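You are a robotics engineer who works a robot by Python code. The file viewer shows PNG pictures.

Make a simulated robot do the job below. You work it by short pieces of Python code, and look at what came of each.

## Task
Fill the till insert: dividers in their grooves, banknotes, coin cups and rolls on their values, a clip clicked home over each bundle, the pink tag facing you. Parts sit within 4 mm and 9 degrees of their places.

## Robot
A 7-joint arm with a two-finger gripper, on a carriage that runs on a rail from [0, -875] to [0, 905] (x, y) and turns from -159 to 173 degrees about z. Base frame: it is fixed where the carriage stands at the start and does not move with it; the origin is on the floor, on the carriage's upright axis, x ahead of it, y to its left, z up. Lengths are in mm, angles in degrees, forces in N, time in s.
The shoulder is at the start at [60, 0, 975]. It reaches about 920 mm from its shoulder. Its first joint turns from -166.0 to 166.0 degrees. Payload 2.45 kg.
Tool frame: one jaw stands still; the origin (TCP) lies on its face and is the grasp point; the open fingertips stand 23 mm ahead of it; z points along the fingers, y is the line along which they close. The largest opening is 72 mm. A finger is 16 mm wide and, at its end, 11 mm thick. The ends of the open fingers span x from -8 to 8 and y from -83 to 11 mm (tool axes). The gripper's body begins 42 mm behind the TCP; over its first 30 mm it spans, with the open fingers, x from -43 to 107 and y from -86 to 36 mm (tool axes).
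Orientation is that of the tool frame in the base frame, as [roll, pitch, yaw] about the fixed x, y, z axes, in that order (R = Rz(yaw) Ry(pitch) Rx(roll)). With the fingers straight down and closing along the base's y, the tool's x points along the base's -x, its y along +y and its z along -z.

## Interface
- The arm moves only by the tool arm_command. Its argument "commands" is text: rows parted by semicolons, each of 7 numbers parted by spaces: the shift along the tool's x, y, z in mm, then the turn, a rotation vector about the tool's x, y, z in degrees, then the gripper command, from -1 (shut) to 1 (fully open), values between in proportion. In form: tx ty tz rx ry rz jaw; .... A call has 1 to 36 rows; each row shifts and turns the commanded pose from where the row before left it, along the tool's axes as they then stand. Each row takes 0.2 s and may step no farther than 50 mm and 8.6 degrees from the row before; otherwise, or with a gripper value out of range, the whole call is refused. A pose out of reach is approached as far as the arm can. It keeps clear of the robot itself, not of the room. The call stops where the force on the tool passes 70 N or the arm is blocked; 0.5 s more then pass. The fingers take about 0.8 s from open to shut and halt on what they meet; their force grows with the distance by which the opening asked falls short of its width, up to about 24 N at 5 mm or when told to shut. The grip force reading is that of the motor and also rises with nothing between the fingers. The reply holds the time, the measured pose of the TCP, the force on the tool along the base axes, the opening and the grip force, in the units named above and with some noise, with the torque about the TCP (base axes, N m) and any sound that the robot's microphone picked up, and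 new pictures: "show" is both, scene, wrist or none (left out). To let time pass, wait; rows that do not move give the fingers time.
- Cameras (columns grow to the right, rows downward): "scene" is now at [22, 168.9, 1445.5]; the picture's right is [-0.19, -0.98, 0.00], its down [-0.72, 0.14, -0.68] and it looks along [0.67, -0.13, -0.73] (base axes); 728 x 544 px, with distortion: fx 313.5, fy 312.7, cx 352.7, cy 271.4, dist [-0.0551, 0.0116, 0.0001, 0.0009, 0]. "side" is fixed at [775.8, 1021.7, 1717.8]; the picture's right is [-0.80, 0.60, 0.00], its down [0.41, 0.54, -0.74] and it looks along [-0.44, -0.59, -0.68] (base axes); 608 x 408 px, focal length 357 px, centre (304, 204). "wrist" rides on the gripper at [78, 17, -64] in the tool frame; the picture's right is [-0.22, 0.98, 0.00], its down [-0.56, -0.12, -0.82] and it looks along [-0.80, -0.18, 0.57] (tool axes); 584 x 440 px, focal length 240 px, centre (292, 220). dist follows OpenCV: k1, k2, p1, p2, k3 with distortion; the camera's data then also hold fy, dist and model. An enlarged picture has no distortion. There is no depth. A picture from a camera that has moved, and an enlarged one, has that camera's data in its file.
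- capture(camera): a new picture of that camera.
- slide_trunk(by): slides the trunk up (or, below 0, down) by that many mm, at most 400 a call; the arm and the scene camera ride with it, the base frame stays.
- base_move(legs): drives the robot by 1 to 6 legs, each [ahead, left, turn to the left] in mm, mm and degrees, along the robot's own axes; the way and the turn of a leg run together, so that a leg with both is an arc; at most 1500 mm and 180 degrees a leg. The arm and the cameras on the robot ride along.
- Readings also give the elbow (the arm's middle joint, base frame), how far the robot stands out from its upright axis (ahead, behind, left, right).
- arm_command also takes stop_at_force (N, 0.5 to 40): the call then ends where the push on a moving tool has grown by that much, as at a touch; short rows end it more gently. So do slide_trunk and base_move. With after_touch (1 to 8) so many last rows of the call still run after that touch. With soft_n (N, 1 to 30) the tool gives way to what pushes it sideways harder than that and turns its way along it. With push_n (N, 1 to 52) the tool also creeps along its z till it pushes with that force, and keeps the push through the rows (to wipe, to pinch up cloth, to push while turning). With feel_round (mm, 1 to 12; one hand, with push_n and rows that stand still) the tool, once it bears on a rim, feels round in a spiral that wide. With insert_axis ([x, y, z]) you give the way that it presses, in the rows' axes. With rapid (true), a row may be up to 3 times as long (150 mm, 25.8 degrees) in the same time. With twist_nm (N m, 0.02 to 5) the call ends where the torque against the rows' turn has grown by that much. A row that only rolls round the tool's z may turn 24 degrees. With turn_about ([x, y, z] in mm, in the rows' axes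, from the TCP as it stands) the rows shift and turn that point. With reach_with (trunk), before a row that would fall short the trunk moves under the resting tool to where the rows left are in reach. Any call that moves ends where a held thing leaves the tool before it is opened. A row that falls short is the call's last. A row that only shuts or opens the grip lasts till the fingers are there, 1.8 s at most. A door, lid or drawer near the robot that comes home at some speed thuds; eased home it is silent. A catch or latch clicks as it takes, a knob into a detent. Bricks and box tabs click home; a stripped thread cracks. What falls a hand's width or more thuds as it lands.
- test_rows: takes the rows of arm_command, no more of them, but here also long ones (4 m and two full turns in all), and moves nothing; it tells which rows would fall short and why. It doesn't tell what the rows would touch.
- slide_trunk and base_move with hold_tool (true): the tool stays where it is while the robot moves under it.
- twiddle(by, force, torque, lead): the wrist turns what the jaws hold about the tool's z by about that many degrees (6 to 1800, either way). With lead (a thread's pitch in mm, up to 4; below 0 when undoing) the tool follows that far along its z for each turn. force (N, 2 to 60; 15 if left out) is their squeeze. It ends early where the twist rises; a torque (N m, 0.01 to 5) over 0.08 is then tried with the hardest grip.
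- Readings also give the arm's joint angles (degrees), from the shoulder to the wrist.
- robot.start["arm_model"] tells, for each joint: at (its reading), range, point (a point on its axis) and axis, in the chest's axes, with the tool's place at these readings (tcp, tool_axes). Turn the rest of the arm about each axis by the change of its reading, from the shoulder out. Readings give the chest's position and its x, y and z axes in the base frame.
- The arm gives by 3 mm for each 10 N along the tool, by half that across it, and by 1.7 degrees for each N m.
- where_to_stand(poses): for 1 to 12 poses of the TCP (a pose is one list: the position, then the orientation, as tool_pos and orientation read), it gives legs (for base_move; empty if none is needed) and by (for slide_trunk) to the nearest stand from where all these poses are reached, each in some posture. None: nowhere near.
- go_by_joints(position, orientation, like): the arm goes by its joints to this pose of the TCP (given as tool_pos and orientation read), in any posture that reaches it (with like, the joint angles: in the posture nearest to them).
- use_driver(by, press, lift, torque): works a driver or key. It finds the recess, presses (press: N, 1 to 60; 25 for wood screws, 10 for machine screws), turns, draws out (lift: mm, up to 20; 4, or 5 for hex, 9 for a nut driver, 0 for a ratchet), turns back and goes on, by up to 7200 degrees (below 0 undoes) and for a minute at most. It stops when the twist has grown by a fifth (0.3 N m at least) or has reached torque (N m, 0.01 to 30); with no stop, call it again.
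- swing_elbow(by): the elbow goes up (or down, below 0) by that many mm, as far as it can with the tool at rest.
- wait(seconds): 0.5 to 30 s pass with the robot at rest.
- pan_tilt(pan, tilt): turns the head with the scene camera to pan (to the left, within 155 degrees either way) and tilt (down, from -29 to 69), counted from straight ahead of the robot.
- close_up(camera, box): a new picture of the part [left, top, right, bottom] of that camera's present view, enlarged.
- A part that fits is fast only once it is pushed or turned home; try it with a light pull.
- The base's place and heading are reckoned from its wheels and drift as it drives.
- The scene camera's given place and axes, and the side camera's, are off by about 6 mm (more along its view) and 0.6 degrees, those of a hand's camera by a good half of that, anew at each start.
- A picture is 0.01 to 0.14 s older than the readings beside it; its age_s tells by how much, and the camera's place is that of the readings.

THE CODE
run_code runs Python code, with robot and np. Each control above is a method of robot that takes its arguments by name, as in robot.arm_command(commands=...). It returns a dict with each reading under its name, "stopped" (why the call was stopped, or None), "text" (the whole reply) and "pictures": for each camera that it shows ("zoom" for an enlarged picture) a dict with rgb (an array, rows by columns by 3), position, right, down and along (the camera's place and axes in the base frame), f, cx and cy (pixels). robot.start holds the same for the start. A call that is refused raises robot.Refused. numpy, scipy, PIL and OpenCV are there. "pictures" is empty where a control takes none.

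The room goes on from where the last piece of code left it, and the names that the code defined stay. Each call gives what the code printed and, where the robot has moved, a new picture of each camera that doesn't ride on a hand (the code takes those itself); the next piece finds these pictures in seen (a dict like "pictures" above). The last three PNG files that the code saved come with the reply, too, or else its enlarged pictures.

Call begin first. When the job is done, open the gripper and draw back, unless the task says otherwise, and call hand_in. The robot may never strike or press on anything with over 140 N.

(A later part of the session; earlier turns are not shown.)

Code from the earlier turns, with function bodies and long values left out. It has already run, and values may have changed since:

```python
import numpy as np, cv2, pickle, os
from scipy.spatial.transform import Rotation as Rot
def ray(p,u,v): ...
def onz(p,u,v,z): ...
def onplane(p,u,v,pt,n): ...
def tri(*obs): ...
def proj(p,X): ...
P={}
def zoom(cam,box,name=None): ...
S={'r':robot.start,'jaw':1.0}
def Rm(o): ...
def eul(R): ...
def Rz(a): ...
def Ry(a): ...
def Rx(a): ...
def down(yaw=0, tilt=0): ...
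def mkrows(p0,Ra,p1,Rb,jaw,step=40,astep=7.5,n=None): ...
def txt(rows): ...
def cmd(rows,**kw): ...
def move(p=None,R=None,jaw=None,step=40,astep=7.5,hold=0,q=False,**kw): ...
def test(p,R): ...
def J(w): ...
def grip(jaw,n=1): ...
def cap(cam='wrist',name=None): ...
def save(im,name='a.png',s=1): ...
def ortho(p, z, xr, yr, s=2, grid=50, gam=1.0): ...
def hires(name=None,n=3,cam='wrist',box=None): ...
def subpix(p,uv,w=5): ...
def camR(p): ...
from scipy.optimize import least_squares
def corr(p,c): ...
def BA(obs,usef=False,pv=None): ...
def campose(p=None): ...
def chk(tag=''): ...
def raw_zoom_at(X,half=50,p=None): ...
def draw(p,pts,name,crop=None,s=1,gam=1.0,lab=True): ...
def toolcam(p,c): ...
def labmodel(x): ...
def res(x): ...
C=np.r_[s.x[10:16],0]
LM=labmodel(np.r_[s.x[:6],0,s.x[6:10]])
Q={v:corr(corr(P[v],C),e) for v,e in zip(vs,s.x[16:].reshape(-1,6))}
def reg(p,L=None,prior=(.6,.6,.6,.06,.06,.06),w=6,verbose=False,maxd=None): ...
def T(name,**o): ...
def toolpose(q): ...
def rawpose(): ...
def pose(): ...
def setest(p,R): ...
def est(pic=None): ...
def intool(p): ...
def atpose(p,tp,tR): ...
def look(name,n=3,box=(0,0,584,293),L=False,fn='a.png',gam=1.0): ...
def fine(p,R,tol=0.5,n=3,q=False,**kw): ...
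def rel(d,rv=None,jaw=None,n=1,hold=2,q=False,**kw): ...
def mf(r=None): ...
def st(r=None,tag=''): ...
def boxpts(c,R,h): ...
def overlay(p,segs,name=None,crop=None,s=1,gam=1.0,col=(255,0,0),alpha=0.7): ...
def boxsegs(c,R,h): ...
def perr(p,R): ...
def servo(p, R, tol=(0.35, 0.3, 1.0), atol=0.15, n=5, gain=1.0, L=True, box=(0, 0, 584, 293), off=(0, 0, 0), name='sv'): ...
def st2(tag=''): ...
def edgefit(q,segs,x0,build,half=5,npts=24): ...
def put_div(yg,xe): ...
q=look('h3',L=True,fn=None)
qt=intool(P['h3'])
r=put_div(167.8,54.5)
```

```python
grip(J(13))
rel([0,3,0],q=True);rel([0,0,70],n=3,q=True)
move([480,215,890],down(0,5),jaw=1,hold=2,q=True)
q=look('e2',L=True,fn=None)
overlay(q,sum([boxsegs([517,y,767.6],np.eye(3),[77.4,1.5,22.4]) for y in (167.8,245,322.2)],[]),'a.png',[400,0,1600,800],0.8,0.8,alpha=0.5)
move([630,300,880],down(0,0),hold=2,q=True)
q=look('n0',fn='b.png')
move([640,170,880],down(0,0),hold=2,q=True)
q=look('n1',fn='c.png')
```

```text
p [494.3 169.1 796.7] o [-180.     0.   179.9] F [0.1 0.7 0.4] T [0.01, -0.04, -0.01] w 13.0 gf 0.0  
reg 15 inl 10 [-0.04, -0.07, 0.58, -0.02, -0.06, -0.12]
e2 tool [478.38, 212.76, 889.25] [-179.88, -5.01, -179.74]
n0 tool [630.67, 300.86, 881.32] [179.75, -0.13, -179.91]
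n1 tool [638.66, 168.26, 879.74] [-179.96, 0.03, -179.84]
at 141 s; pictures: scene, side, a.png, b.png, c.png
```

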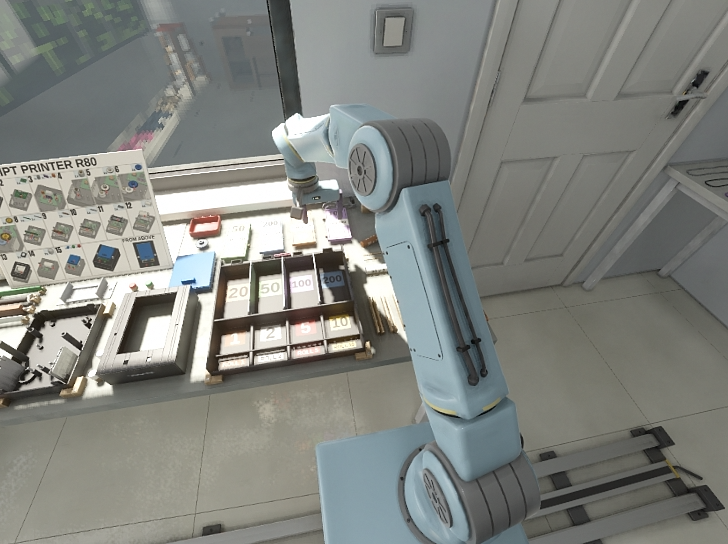

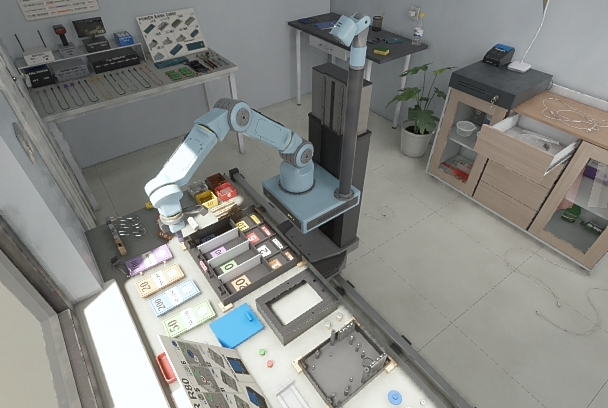

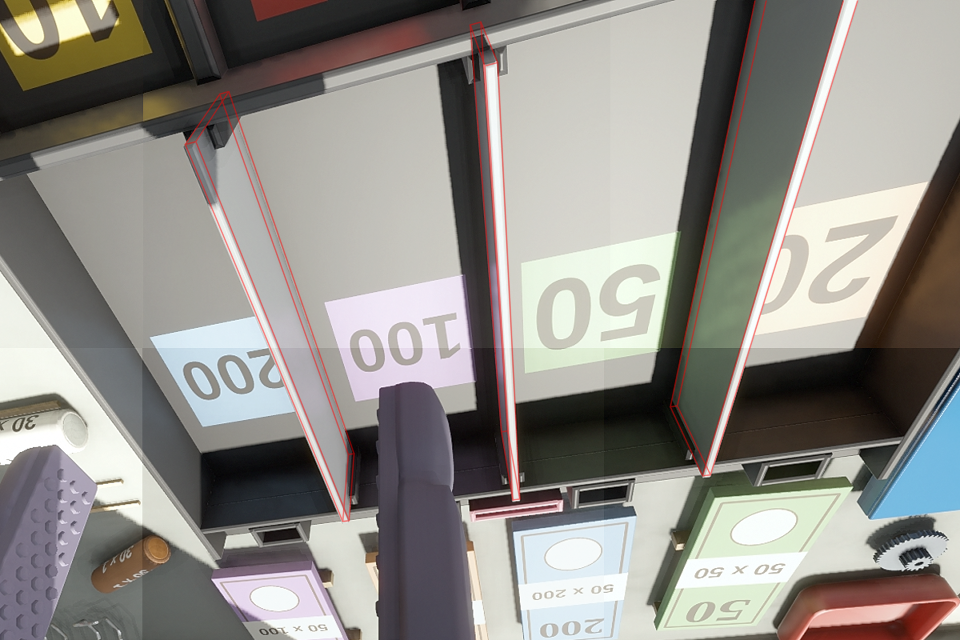

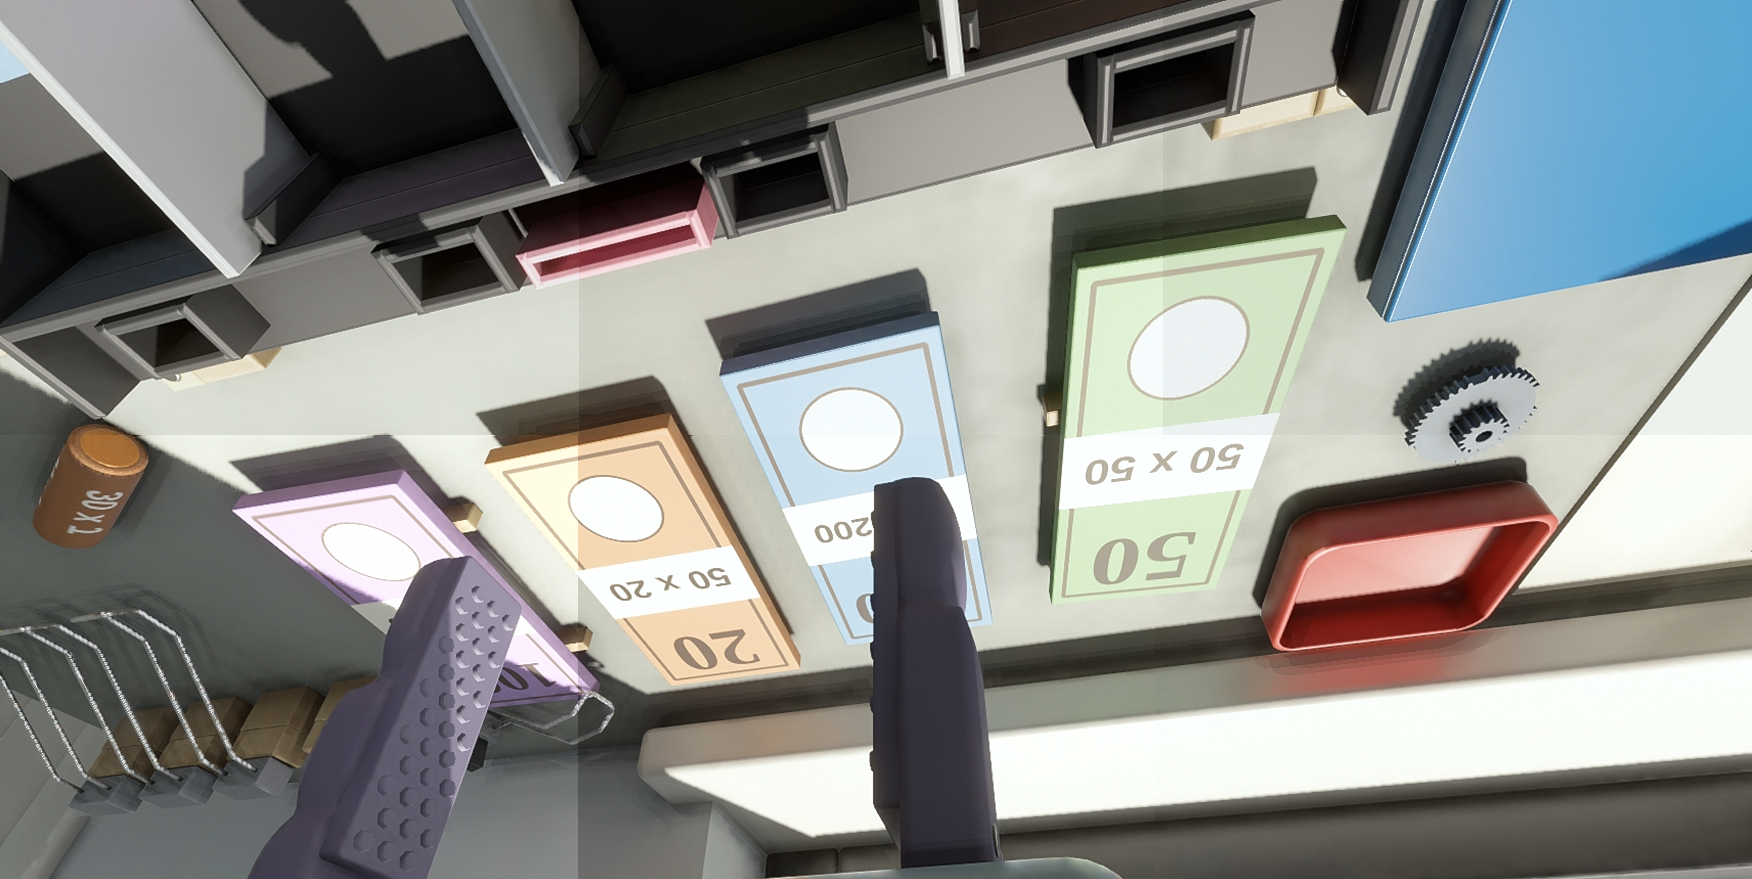

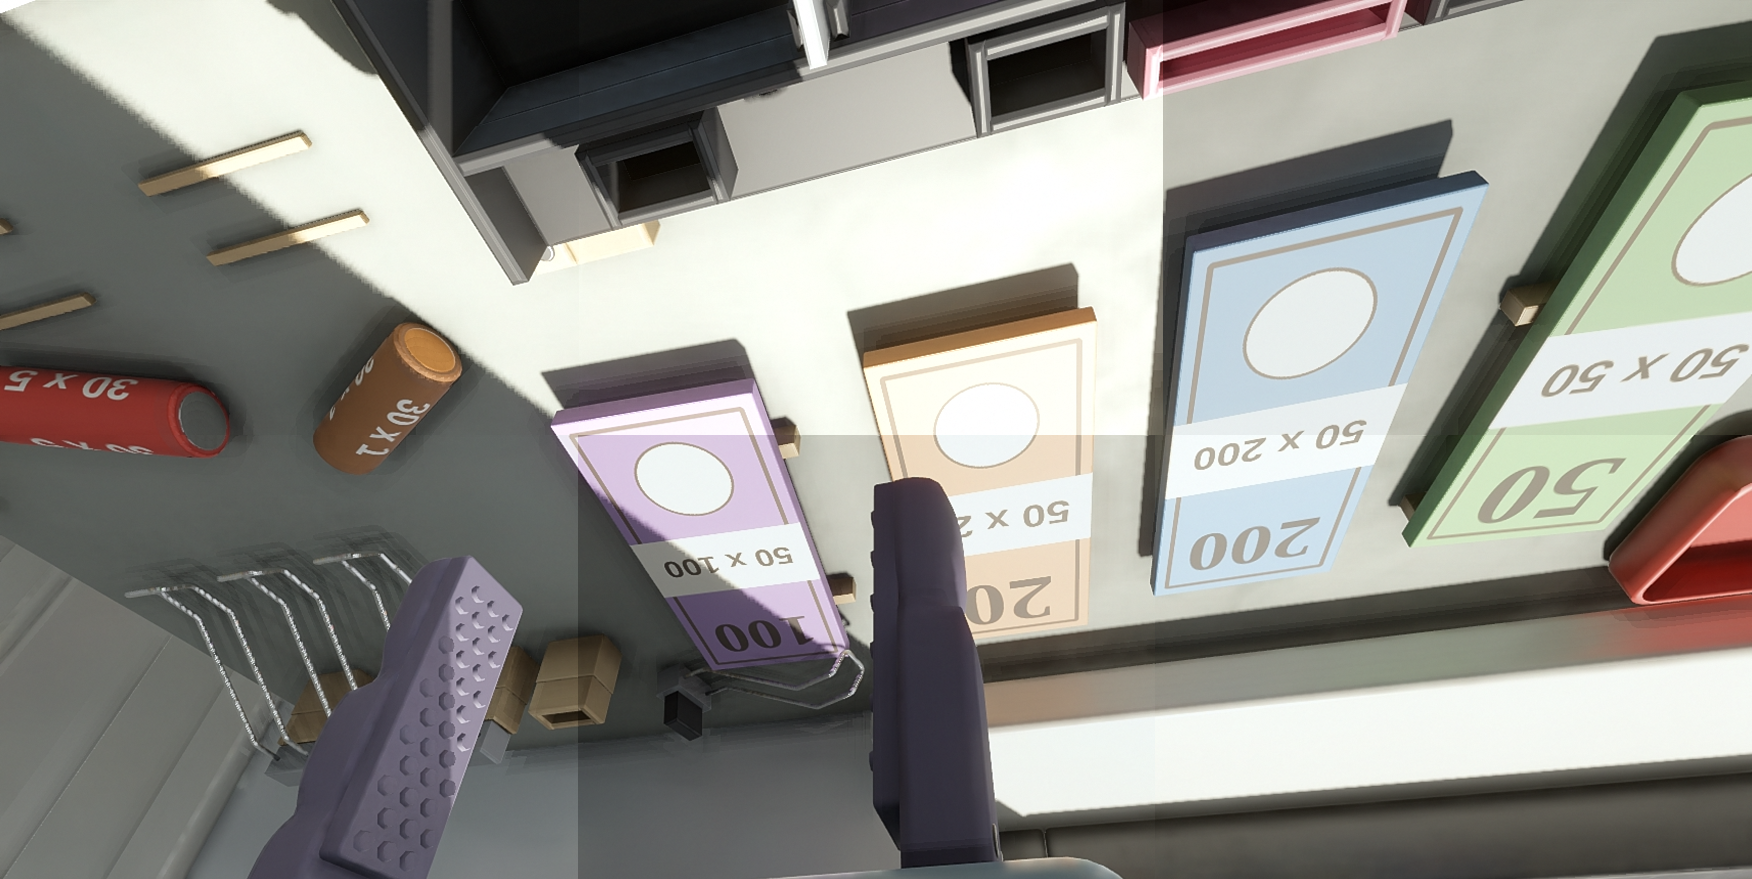

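```python
B={}
B['200']=dict(nr=T('200nr',n0=(721,375),n1=(1194,251),c4=(1313,614)),nl=T('200nl',n0=(941,323),n1=(1488,184),c4=(1429,482)),fr=T('200fr',n0=(847,644),n1=(1156,596),c4=(1590,714)),fl=T('200fl',n0=(992,625),n1=(1326,572)))
B['20']=dict(nr=T('20nr',n0=(485,463),n1=(867,366),c4=(1216,775)),nl=T('20nl',n0=(668,428),n1=(1097,320),c4=(1282,684)),fr=T('20fr',n0=(674,685),k1=(1134,474),c4=(1465,843)),fl=T('20fl',n0=(795,668),n1=(1087,624),k1=(1335,442)))
B['100']=dict(nr=T('100nr',n0=(233,510),n1=(552,427),k1=(694,92)),nl=T('100nl',n0=(398,484),n1=(753,393),k1=(1009,15)),fr=T('100fr',n1=(714,670),k1=(838,521),k0=(1033,487)))
B['50']=dict(nr=T('50nr',n0=(1079,268),n1=(1700,107)),nl=T('50nl',n0=(1346,228),c4=(1752,106)),fr=T('50fr',n0=(1053,603),n1=(1411,546)),fl=T('50fl',n0=(1213,589),n1=(1607,530)))
T('50 nr bot',n0=(1073,255),n1=(1683,92));T('200 nl bot',n0=(936,311),n1=(1476,171))
save(ortho(Q['n1'],756,(640,860),(0,420),2.5,20),'a.png');save(ortho(Q['n0'],756,(640,860),(0,420),2.5,20),'b.png')
im=[]
for v,c in [('n1',(640,600,900,780)),('k0',(960,420,1260,628)),('k1',(750,440,1050,648))]:
    im.append(cv2.resize((255*(P[v]['rgb'][c[1]:c[3],c[0]:c[2]]/255.)**0.6).astype(np.uint8),(780,540),interpolation=cv2.INTER_CUBIC))
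save(np.vstack(im),'c.png')
```

```text
200nr [666.  247.4 748.2] err [3.4 0.5 3.7]
200nl [661.  311.9 753.4] err [1.  0.4 0.6]
200fr [802.8 248.8 753.9] err [0.7 0.6 0.2]
200fl [804.6 314.1 752.4] err [0.2 0.2]
20nr [677.8 158.3 754.4] err [3.6 2.8 6.3]
20nl [674.6 221.4 755. ] err [1.4 0.4 1.5]
20fr [819.4 159.2 753.6] err [3.7 3.1 6.3]
20fl [812.  220.9 756.9] err [0.6 0.7 0. ]
100nr [673.   56.1 755.8] err [0.7 0.8 0.4]
100nl [675.8 121.5 754.9] err [0.4 0.7 0.4]
100fr [809.8  51.1 757. ] err [1.2 0.5 1.1]
50nr [654.  350.5 753. ] err [0.5 0.5]
50nl [656.4 414.8 754.9] err [0.7 0.7]
50fr [794.1 340.7 753.3] err [0.3 0.3]
50fl [795.6 404.  756.6] err [0.6 0.6]
50 nr bot [653.1 349.8 747.2] err [0.3 0.3]
200 nl bot [660.5 311.6 747.1] err [0.5 0.5]
at 141 s; pictures: a.png, b.png, c.png
```

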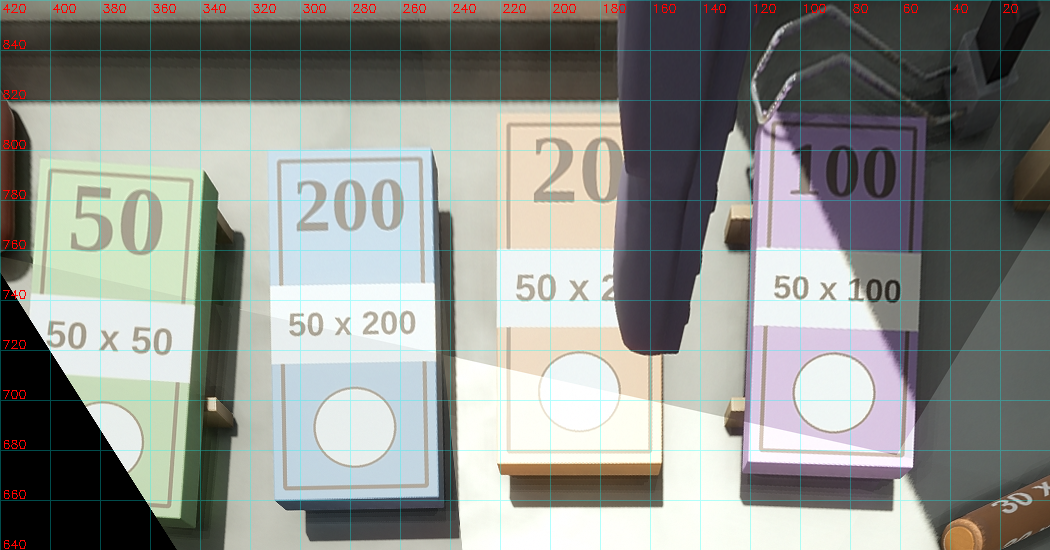

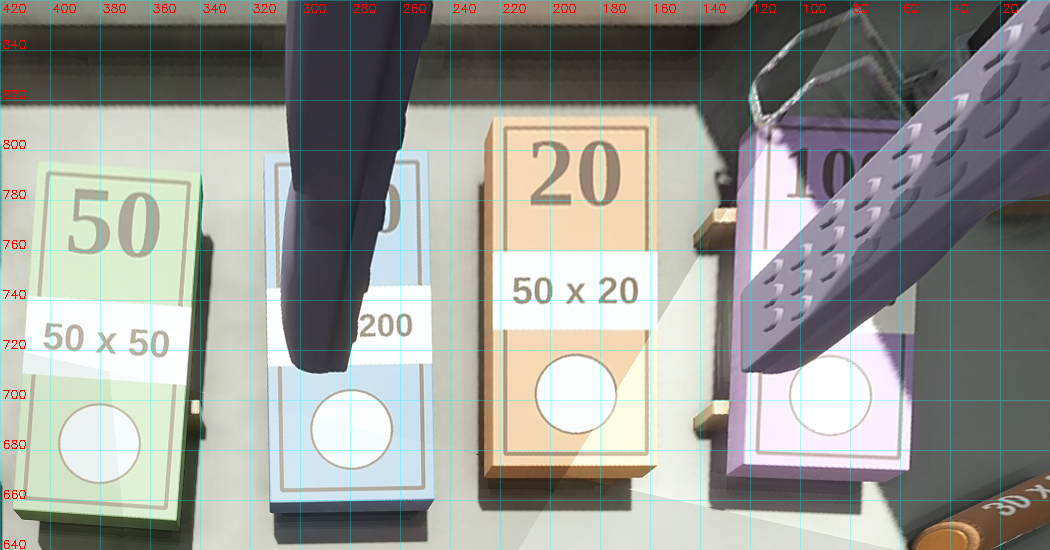

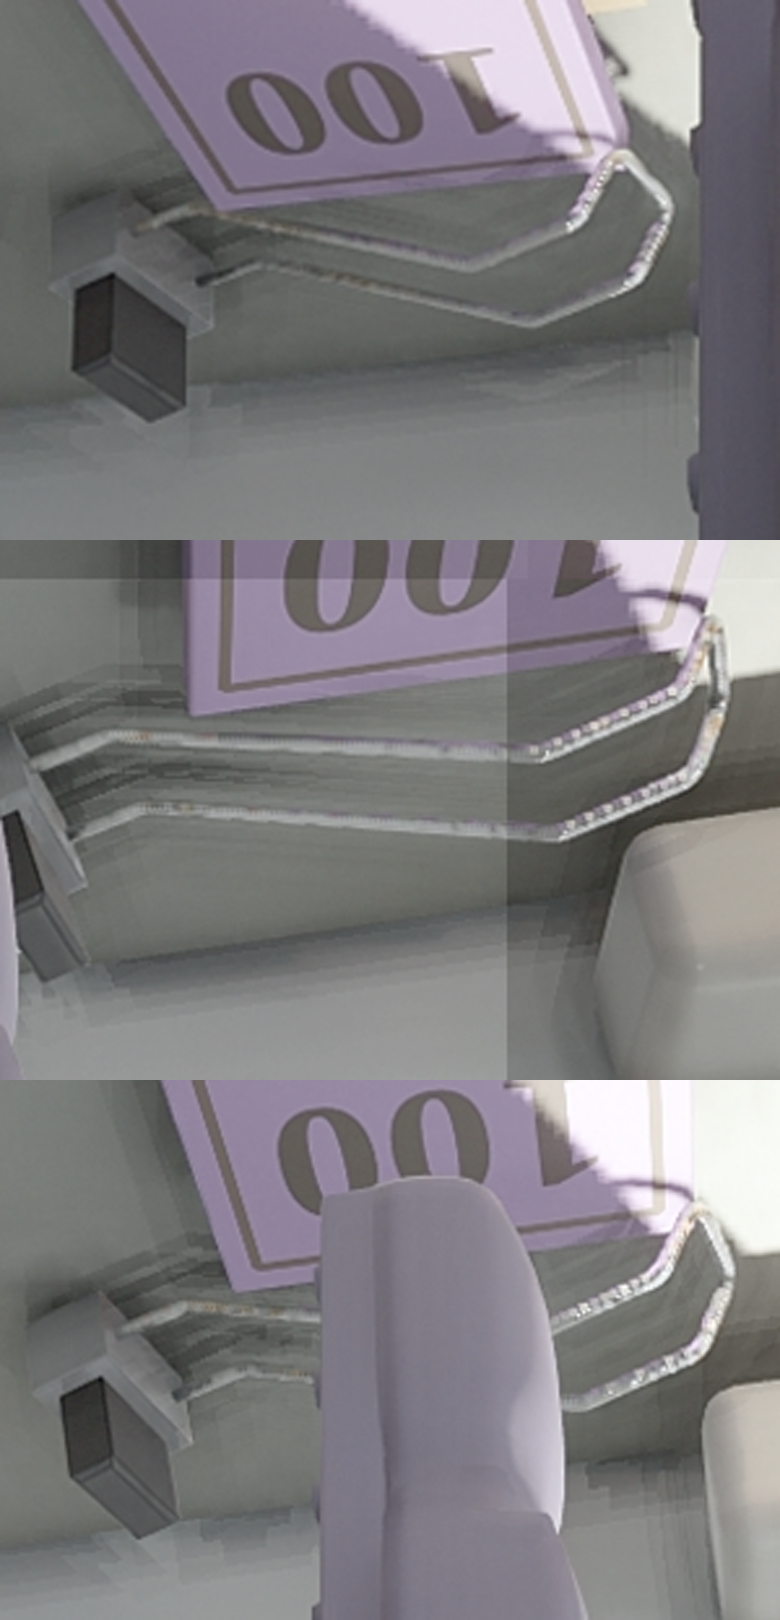

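```python
def kk(a,b,c):
    return dict(n1=(640+a[0]/3,600+a[1]/3),k0=(960+b[0]/2.6,420+(b[1]-540)/2.6),k1=(750+c[0]/2.6,440+(c[1]-1080)/2.6))
T('tip near',**kk((620,156),(712,624),(700,1208)));T('tip far',**kk((668,208),(722,700),(730,1285)))
T('bend near',**kk((572,227),(682,690),(660,1280)));T('bend far',**kk((632,283),(695,778),(708,1350)))
T('knee far',**kk((530,323),(560,836),(575,1405)));T('root near',**kk((132,231),(33,767),(120,1329)));T('root far',**kk((198,281),(72,838),(177,1392)))
T('plug top',**kk((150,421),(48,982),(138,1538)))
T('sill corner',n1=(996,802),k1=(1074,605),k0=(1270,577),n0=(668,768))
move([520,215,890],down(0,5),q=True)
r=robot.base_move(legs=[[0,200,0]],hold_tool=True);S['r']=r;st();print(r['robot x, y, heading'],r['chest position'],r['joint angles'])
move([470,215,890],down(0,5),hold=2,q=True)
p=hires('e3',3,box=[0,0,584,293]);q=reg(p,prior=(3,3,3,.3,.3,.3),w=10,verbose=True)
print(toolpose(q)[0]-campose(p)[0],np.degrees(Rot.from_matrix(toolpose(q)[1]@campose(p)[1].T).as_rotvec()).round(2).tolist())
draw(corr(p,C),LM,'a.png',[400,0,1600,800],0.8,lab=False)
```

```text
tip near [805.7 116.7 759.8] err [0.8 0.9 0.3]
tip far [820.7 120.4 760.4] err [0.3 1.2 0.9]
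bend near [804.2 110.1 771.9] err [1.2 1.6 0.5]
bend far [821.4 115.1 771.7] err [1.1 1.2 0.9]
knee far [825.7  97.3 774.4] err [0.9 0.8 0.4]
root near [823.3  29.3 749.4] err [0.9 0.7 0.6]
root far [840.7  33.3 749.2] err [0.6 0.5 0.6]
plug top [843.2  27.  774.1] err [0.7 0.8 0. ]
sill corner [858.1 145.3 786.5] err [37.8 14.3 14.7 10.1]
 p [523.  217.1 890.3] o [-180.    -4.8 -179.9] F [0.5 1.1 0.7] T [0.0, 0.0, 0.01] w 71.7 gf 0.0  
[0.5, 197.8, 0.4] [0.2, 199.4, 875.2] [7.1, 23.5, 11.8, 103.1, -24.1, 69.0, -12.1]
reg 15 inl 11 [-0.48, 0.37, 0.23, 0.15, -0.11, -0.16]
[ 0.1 -0.7 -0.1] [-0.16, 0.19, 0.01]
at 147 s; pictures: scene, side, a.png
```

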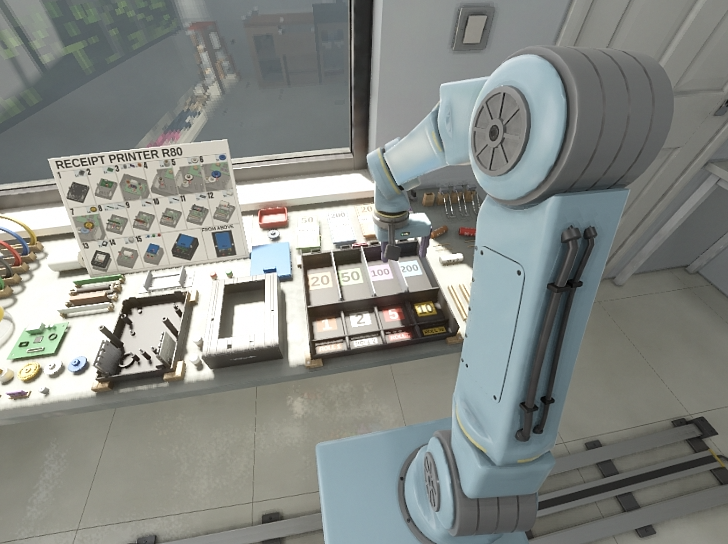

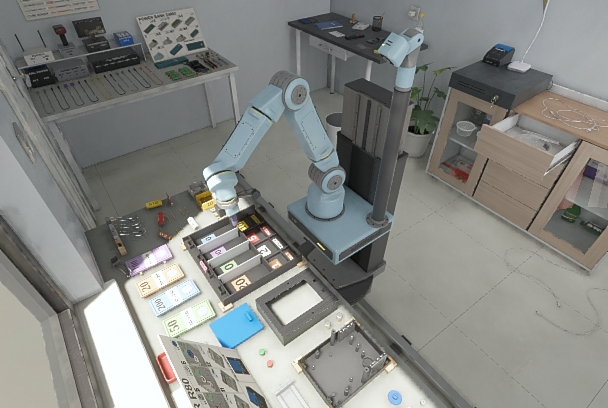

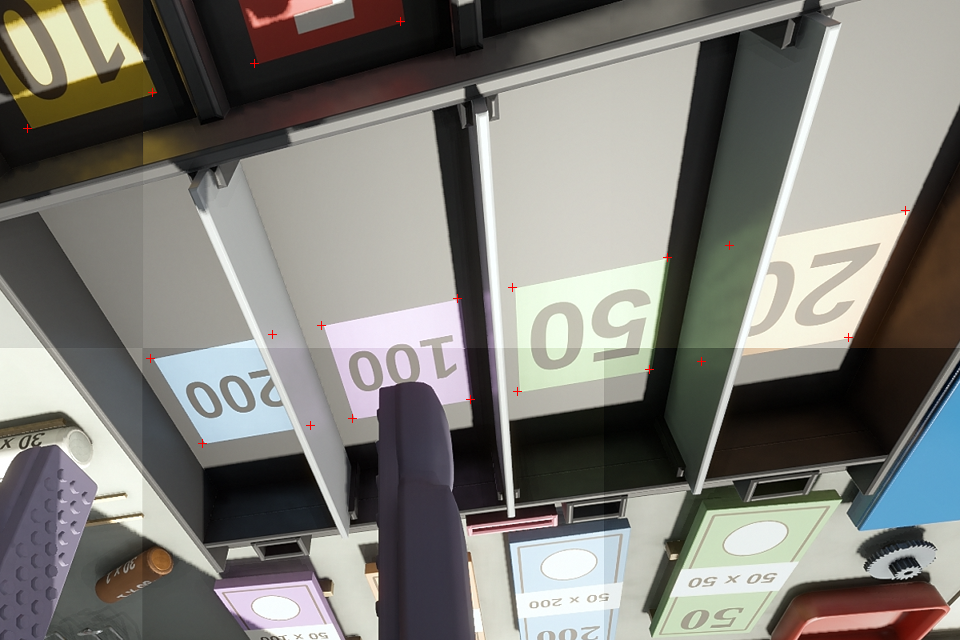

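```python
BM={'50':(725.3,377.8,-4.0),'200':(731,280.3,1.0),'20':(745,189.3,0.0),'100':(744.3,86,-2.3)}
BH=np.array([70,32.5,4.1])
def bpose(k,gap=3.3,z=770.7):
    x,y,a=BM[k];p=np.array([x,y,0])+Rz(a)@np.array([-59,32.5+gap,0]);p[2]=z;return p,down(a,0)
def bover(k,q,fn='a.png',crop=(200,0,1100,880),s=1):
    x,y,a=BM[k];overlay(q,boxsegs([x,y,751.1],Rz(a),BH),fn,list(crop),s)
p,R=bpose('50')
move(p+[0,0,90],R,q=True)
fine(p+[0,0,22],R,tol=0.8);print(S['r']['joint angles'])
q=look('sv',fn=None,box=(0,0,389,293));bover('50',q)
```

```text
fine 3 err [-0.8 -0.2 -0.8] [-0.17, 0.12, 0.28] F [0.3, 0.1, -0.9] w 71.7
[-14.7, 52.3, 9.7, 66.1, -29.3, 73.6, 8.2]
sv tool [668.1, 417.4, 791.9] [-179.82, -0.1, 176.28]
at 152 s; pictures: scene, side, a.png
```

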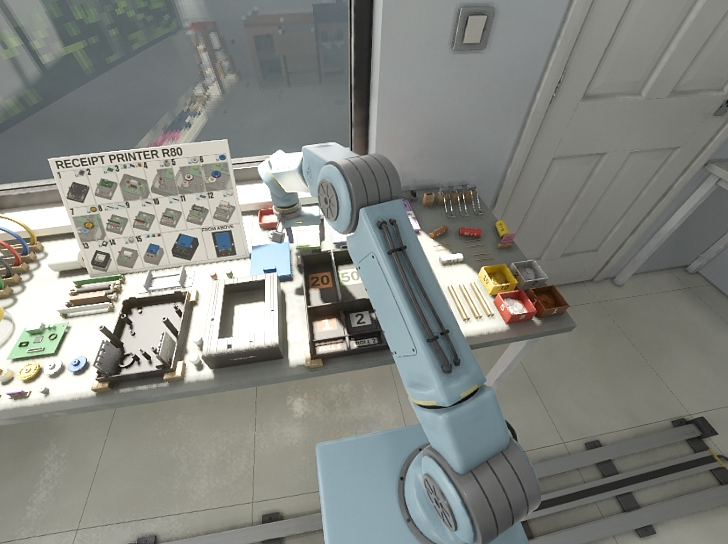

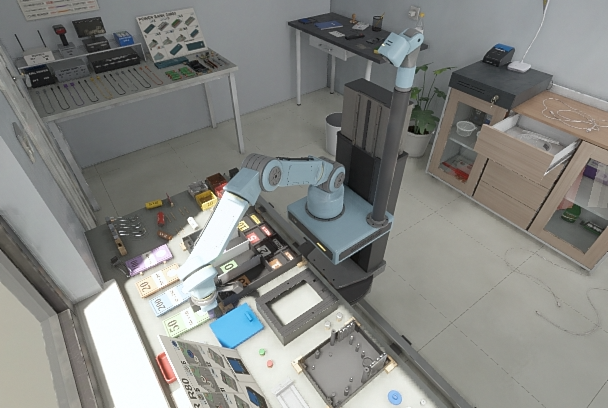

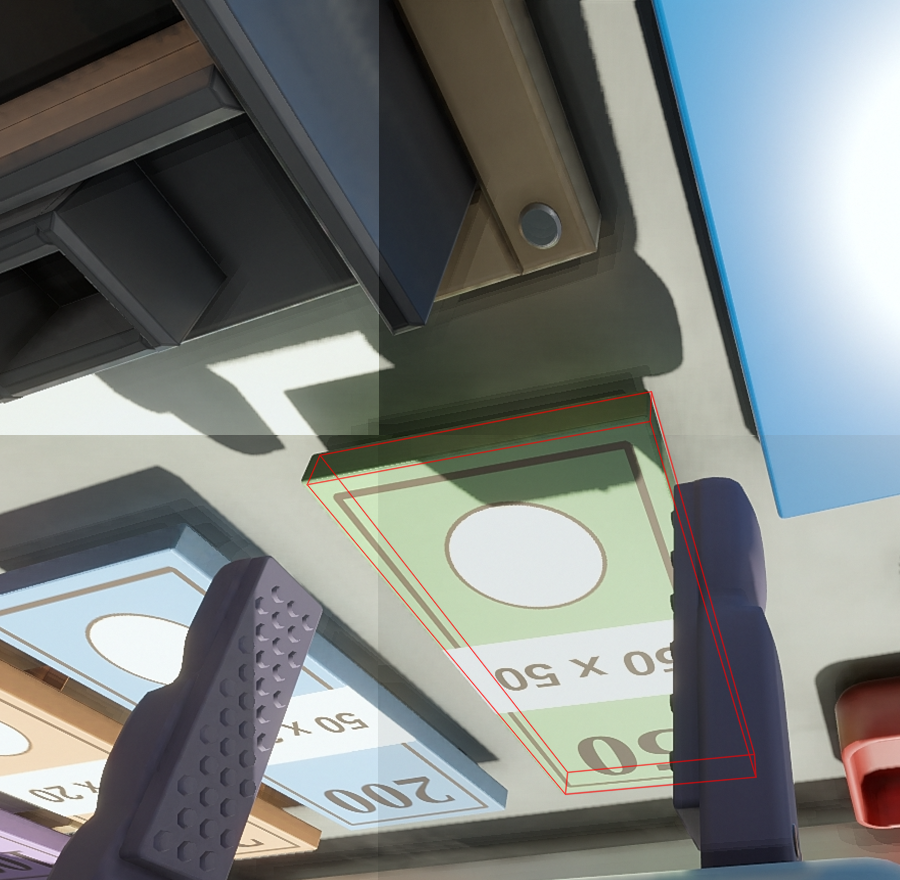

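```python
T('blue far right top',n0=(1388,320),c3=(1347,689),c5=(1503,579),g4=(1249,701),sv=(980,517))
T('blue near right top',c3=(1437,478),g4=(1329,466))
```

```text
blue far right top [684.8 432.7 755.7] err [0.8 1.  0.3 0.5 0.4]
blue near right top [563.5 432.3 752.9] err [0.4 0.4]
at 152 s; pictures: none, as the robot has not moved
```

```python
p,R=bpose('50',gap=2.2)
r=move(p,R,step=4,hold=2,stop_at_force=3)
q=look('sv',fn=None,box=(0,0,389,293));bover('50',q)
```

```text
p [670.  414.9 772.9] o [179.8   0.  175.7] F [-0.2 -0.2  0.1] T [0.0, -0.02, 0.0] w 71.7 gf 0.1  
sv tool [669.64, 416.05, 772.5] [179.58, -0.05, 175.68]
at 154 s; pictures: scene, side, a.png
```

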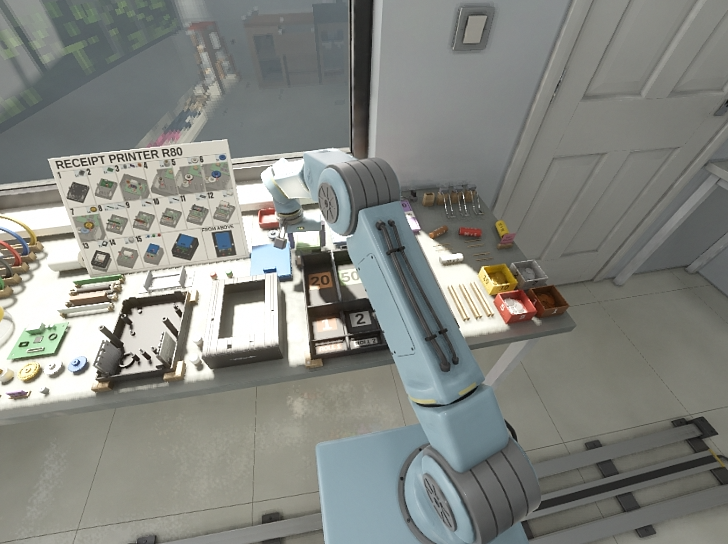

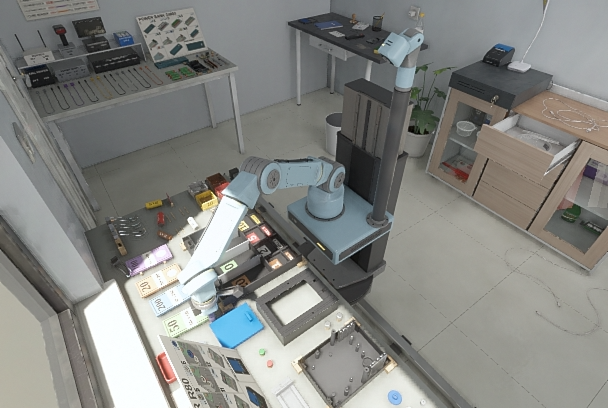

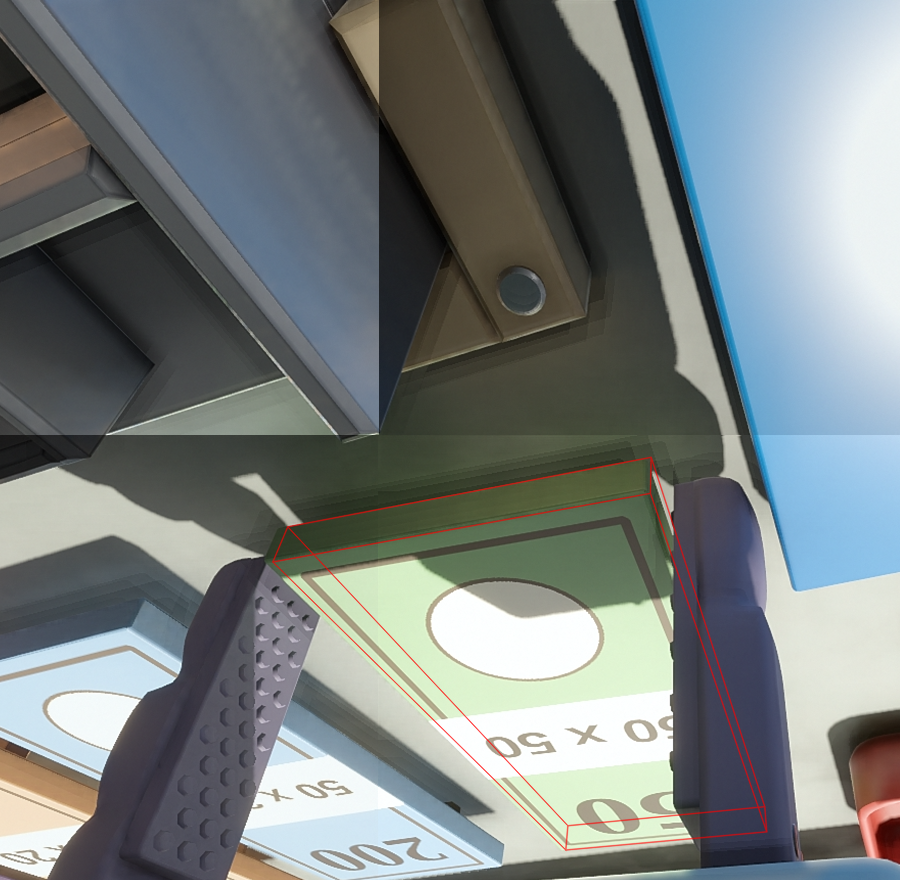

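```python
rel([-1.0,-2.2,-2.2],rv=[-0.3,0,0.2],n=2,stop_at_force=4)
grip(J(62));grip(-1,2)
gp=est()
rel([0,0,12],n=4)
rel([0,0,50],n=4)
q=look('sv',fn=None,box=(0,0,389,293));qt=intool(P['sv'])
overlay(qt,boxsegs([-58.5,-32.5,19.6],np.eye(3),BH),'a.png',[200,350,1100,880],1.4);print(gp[0])
```

```text
p [668.5 412.8 770.8] o [-179.8    0.3  175.7] F [ 0.5 -0.4 -0. ] T [-0.03, 0.02, -0.03] w 71.7 gf 0.2  
 p [668.3 413.1 770.6] o [-179.8    0.2  175.7] F [ 0.2  0.1 -0.3] T [0.0, 0.03, -0.03] w 65.2 gf 16.1  
 p [668.3 413.1 770.6] o [-179.8    0.2  175.7] F [ 0.2 -0.3  0.1] T [0.01, 0.03, -0.01] w 64.8 gf 23.4  
 p [669.  412.9 782.2] o [-179.8    0.2  175.7] F [ 0.1 -0.1 -0.5] T [0.03, 0.03, 0.03] w 64.8 gf 23.0  
 p [666.5 414.6 830.7] o [-179.9    0.1  175.8] F [-0.3  0.1 -0.3] T [0.0, 0.05, 0.02] w 64.8 gf 23.5  
sv tool [667.28, 414.52, 831.59] [-179.97, 0.11, 175.81]
[668.1 414.  771.7]
at 159 s; pictures: scene, side, a.png
```

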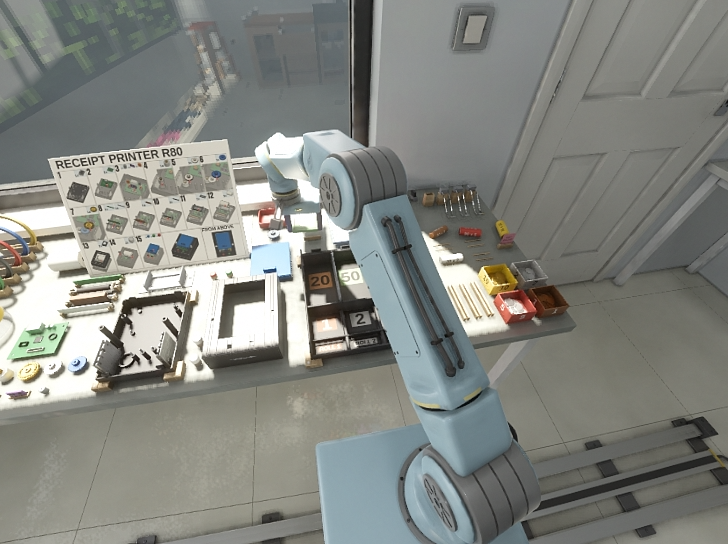

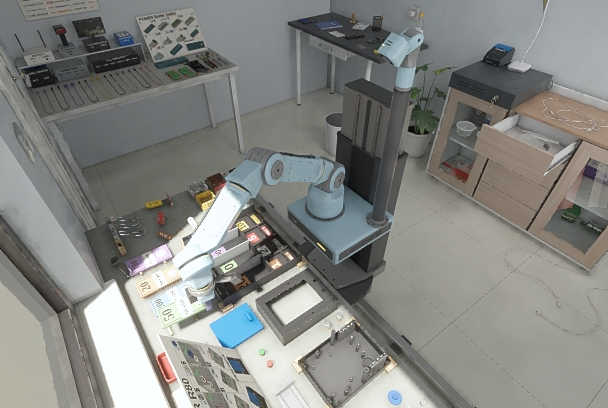

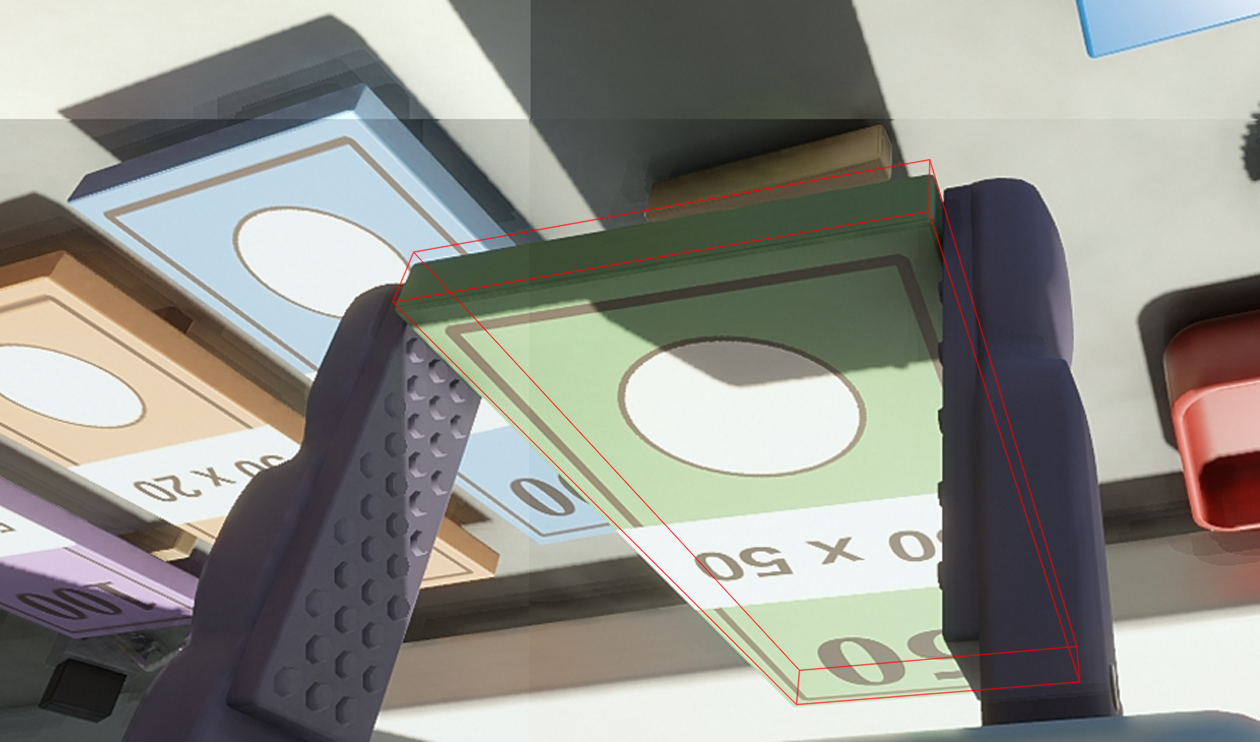

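```python
def fitbox(q,c0,Rb,h,pts,prior=(5,5,5,3,3,3),sig=1.0):
    h=np.array(h,float)
    def f(x):
        R=Rot.from_rotvec(np.radians(x[3:])).as_matrix()@Rb
        return np.r_[np.concatenate([(proj(q,np.array(c0)+x[:3]+R@(np.array(s)*h))-uv)/sig for s,uv in pts]),x/np.array(prior)]
    s=least_squares(f,np.zeros(6));print('fit',np.array(c0)+s.x[:3],np.round(s.x[3:],2).tolist(),'res',np.round(s.fun[:-6]*sig,1).tolist())
    return np.array(c0)+s.x[:3],Rot.from_rotvec(np.radians(s.x[3:])).as_matrix()@Rb
cv=lambda u,v:np.array([200+u/1.4,350+v/1.4])
cb,Rb=fitbox(qt,[-59.5,-32.4,19.6],np.eye(3),BH,[((1,1,-1),cv(933,219)),((1,-1,-1),cv(393,306)),((1,1,1),cv(933,176)),((1,-1,1),cv(413,266)),((-1,-1,-1),cv(794,707))],prior=(5,.3,3,.3,2,.5))
BAY={'200':129.1,'100':206.4,'50':283.6,'20':360.9}
def bplace(k,cb,Rb,xp=586.0,clear=2.0):
    piv=cb+Rb@np.array([-70,0,4.1])
    for t in np.arange(10,40,0.1):
        R=down(0.05,t);p=np.array([xp,BAY[k],745.2])-R@piv
        if (p+R@np.array([-8,0,23]))[2]>790+clear: break
    return p,R,t
p,R,t=bplace('50',cb,Rb);print(p,t)
print(test(p+[0,0,60],R))
```

```text
fit [-59.  -32.7  18.7] [0.03, 0.23, 0.33] res [-0.4, 3.1, 0.1, 3.8, -0.0, -3.6, 0.7, -3.9, 0.3, 0.6]
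[475.9 316.6 816.3] 22.699999999999953
every row is in reach
at 159 s; pictures: scene, side
```

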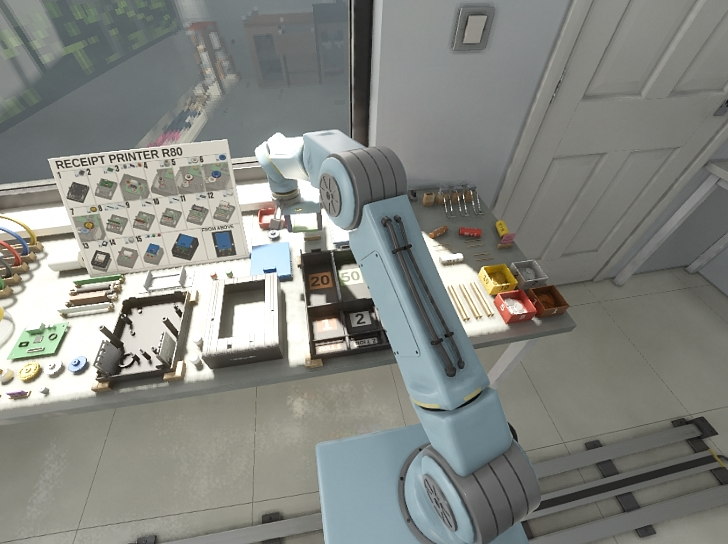

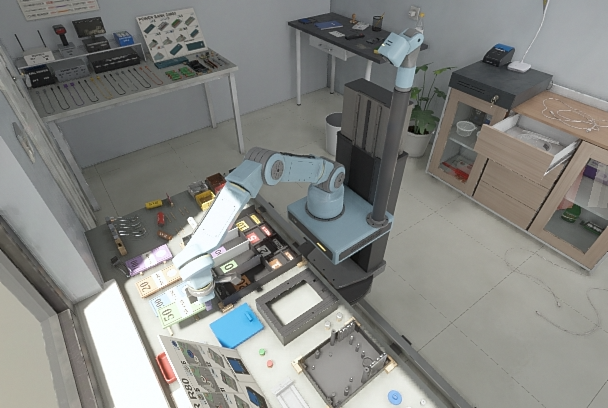

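```python
BH=np.array([70,32.5,3.55])
def bplace(k,cb,Rb,xp=586.0,clear=2.0):
    piv=cb+Rb@np.array([-70,0,3.55])
    for t in np.arange(10,40,0.1):
        R=down(0.05,t);p=np.array([xp,BAY[k],745.2])-R@piv
        if (p+R@np.array([-8,0,23]))[2]>790+clear: break
    return p,R,t
p,R,t=bplace('50',cb,Rb)
p0,Ra=pose()
move([p0[0]-20,p0[1],870],Ra,step=20,q=True)
move([500,p[1],875],down(0,5),step=25,q=True)
move(p+[0,0,62],R,step=15,astep=4,hold=2,q=True)
q=look('sv',L=True,fn=None)
move(p+[0,0,12],R,step=8,hold=2,stop_at_force=3)
q=look('sv',L=True,fn='a.png');print(perr(p,R))
```

```text
reg 22 inl 18 [0.12, -0.21, 0.15, 0.03, -0.05, 0.0]
sv tool [477.06, 316.29, 880.61] [179.93, -23.16, -180.0]
 p [475.5 317.3 828.2] o [-180.   -23.1 -180. ] F [-0.1 -0.  -0.2] T [0.01, 0.02, -0.01] w 64.8 gf 23.5  
reg 15 inl 13 [1.81, 0.22, 0.23, -0.01, -0.01, -0.03]
sv tool [476.35, 317.46, 829.06] [179.93, -23.12, 179.98]
(array([ 0.3,  0.9, 12.7]), array([ 0.1,  0.1, -0.1]))
at 166 s; pictures: scene, side, a.png
```

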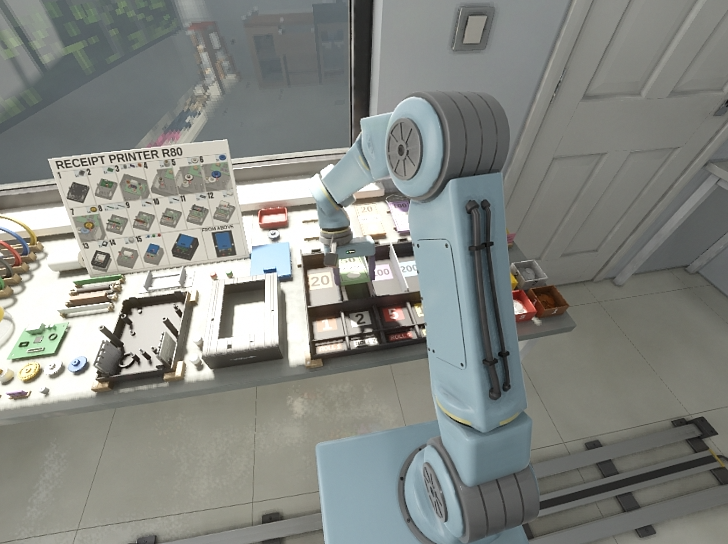

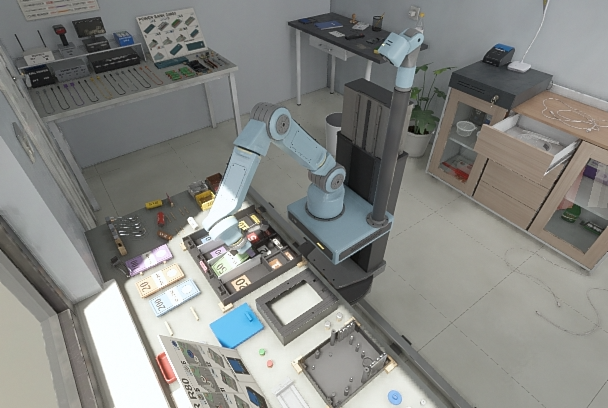

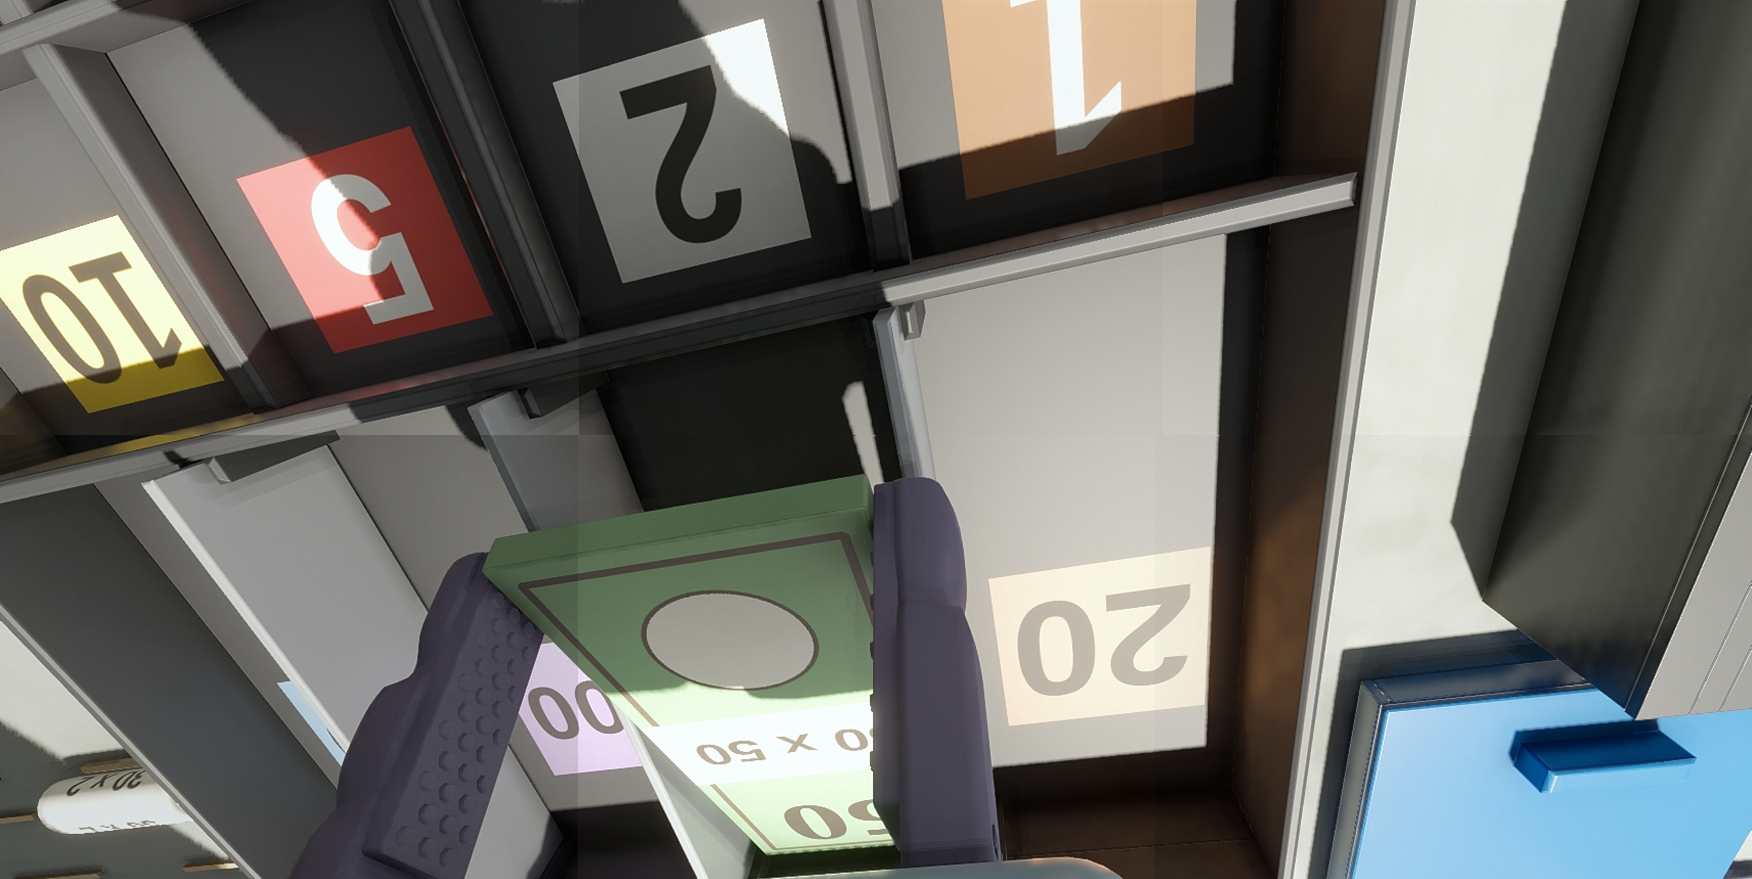

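```python
rel([-0.3,-0.9,-13.2],n=7,stop_at_force=2.5)
grip(1);grip(1,2)
rel([0,2,40],n=3,q=True)
q=look('b50',L=True,fn=None)
overlay(q,boxsegs([516.7,BAY['50'],748.75],np.eye(3),BH),'a.png',[400,250,1200,880],1.4);
```

```text
p [474.3 317.  816. ] o [-179.9  -22.8  179.9] F [0.  0.7 0.1] T [-0.01, 0.03, 0.0] w 64.8 gf 23.3 stopped in row 8: the force on the tool changed by as much as was aske 
 p [474.3 317.  816.4] o [-179.9  -22.8  179.9] F [-0.   0.4  1. ] T [-0.13, 0.0, -0.02] w 72.0 gf 0.0  
 p [474.3 316.9 816.2] o [-179.8  -22.8  179.9] F [0.1 0.1 0.8] T [-0.03, 0.0, 0.02] w 72.0 gf 0.1  
reg 21 inl 20 [0.7, 0.49, 0.41, -0.02, -0.01, -0.03]
b50 tool [473.74, 319.53, 855.78] [179.95, -22.73, 179.91]
at 171 s; pictures: scene, side, a.png
```

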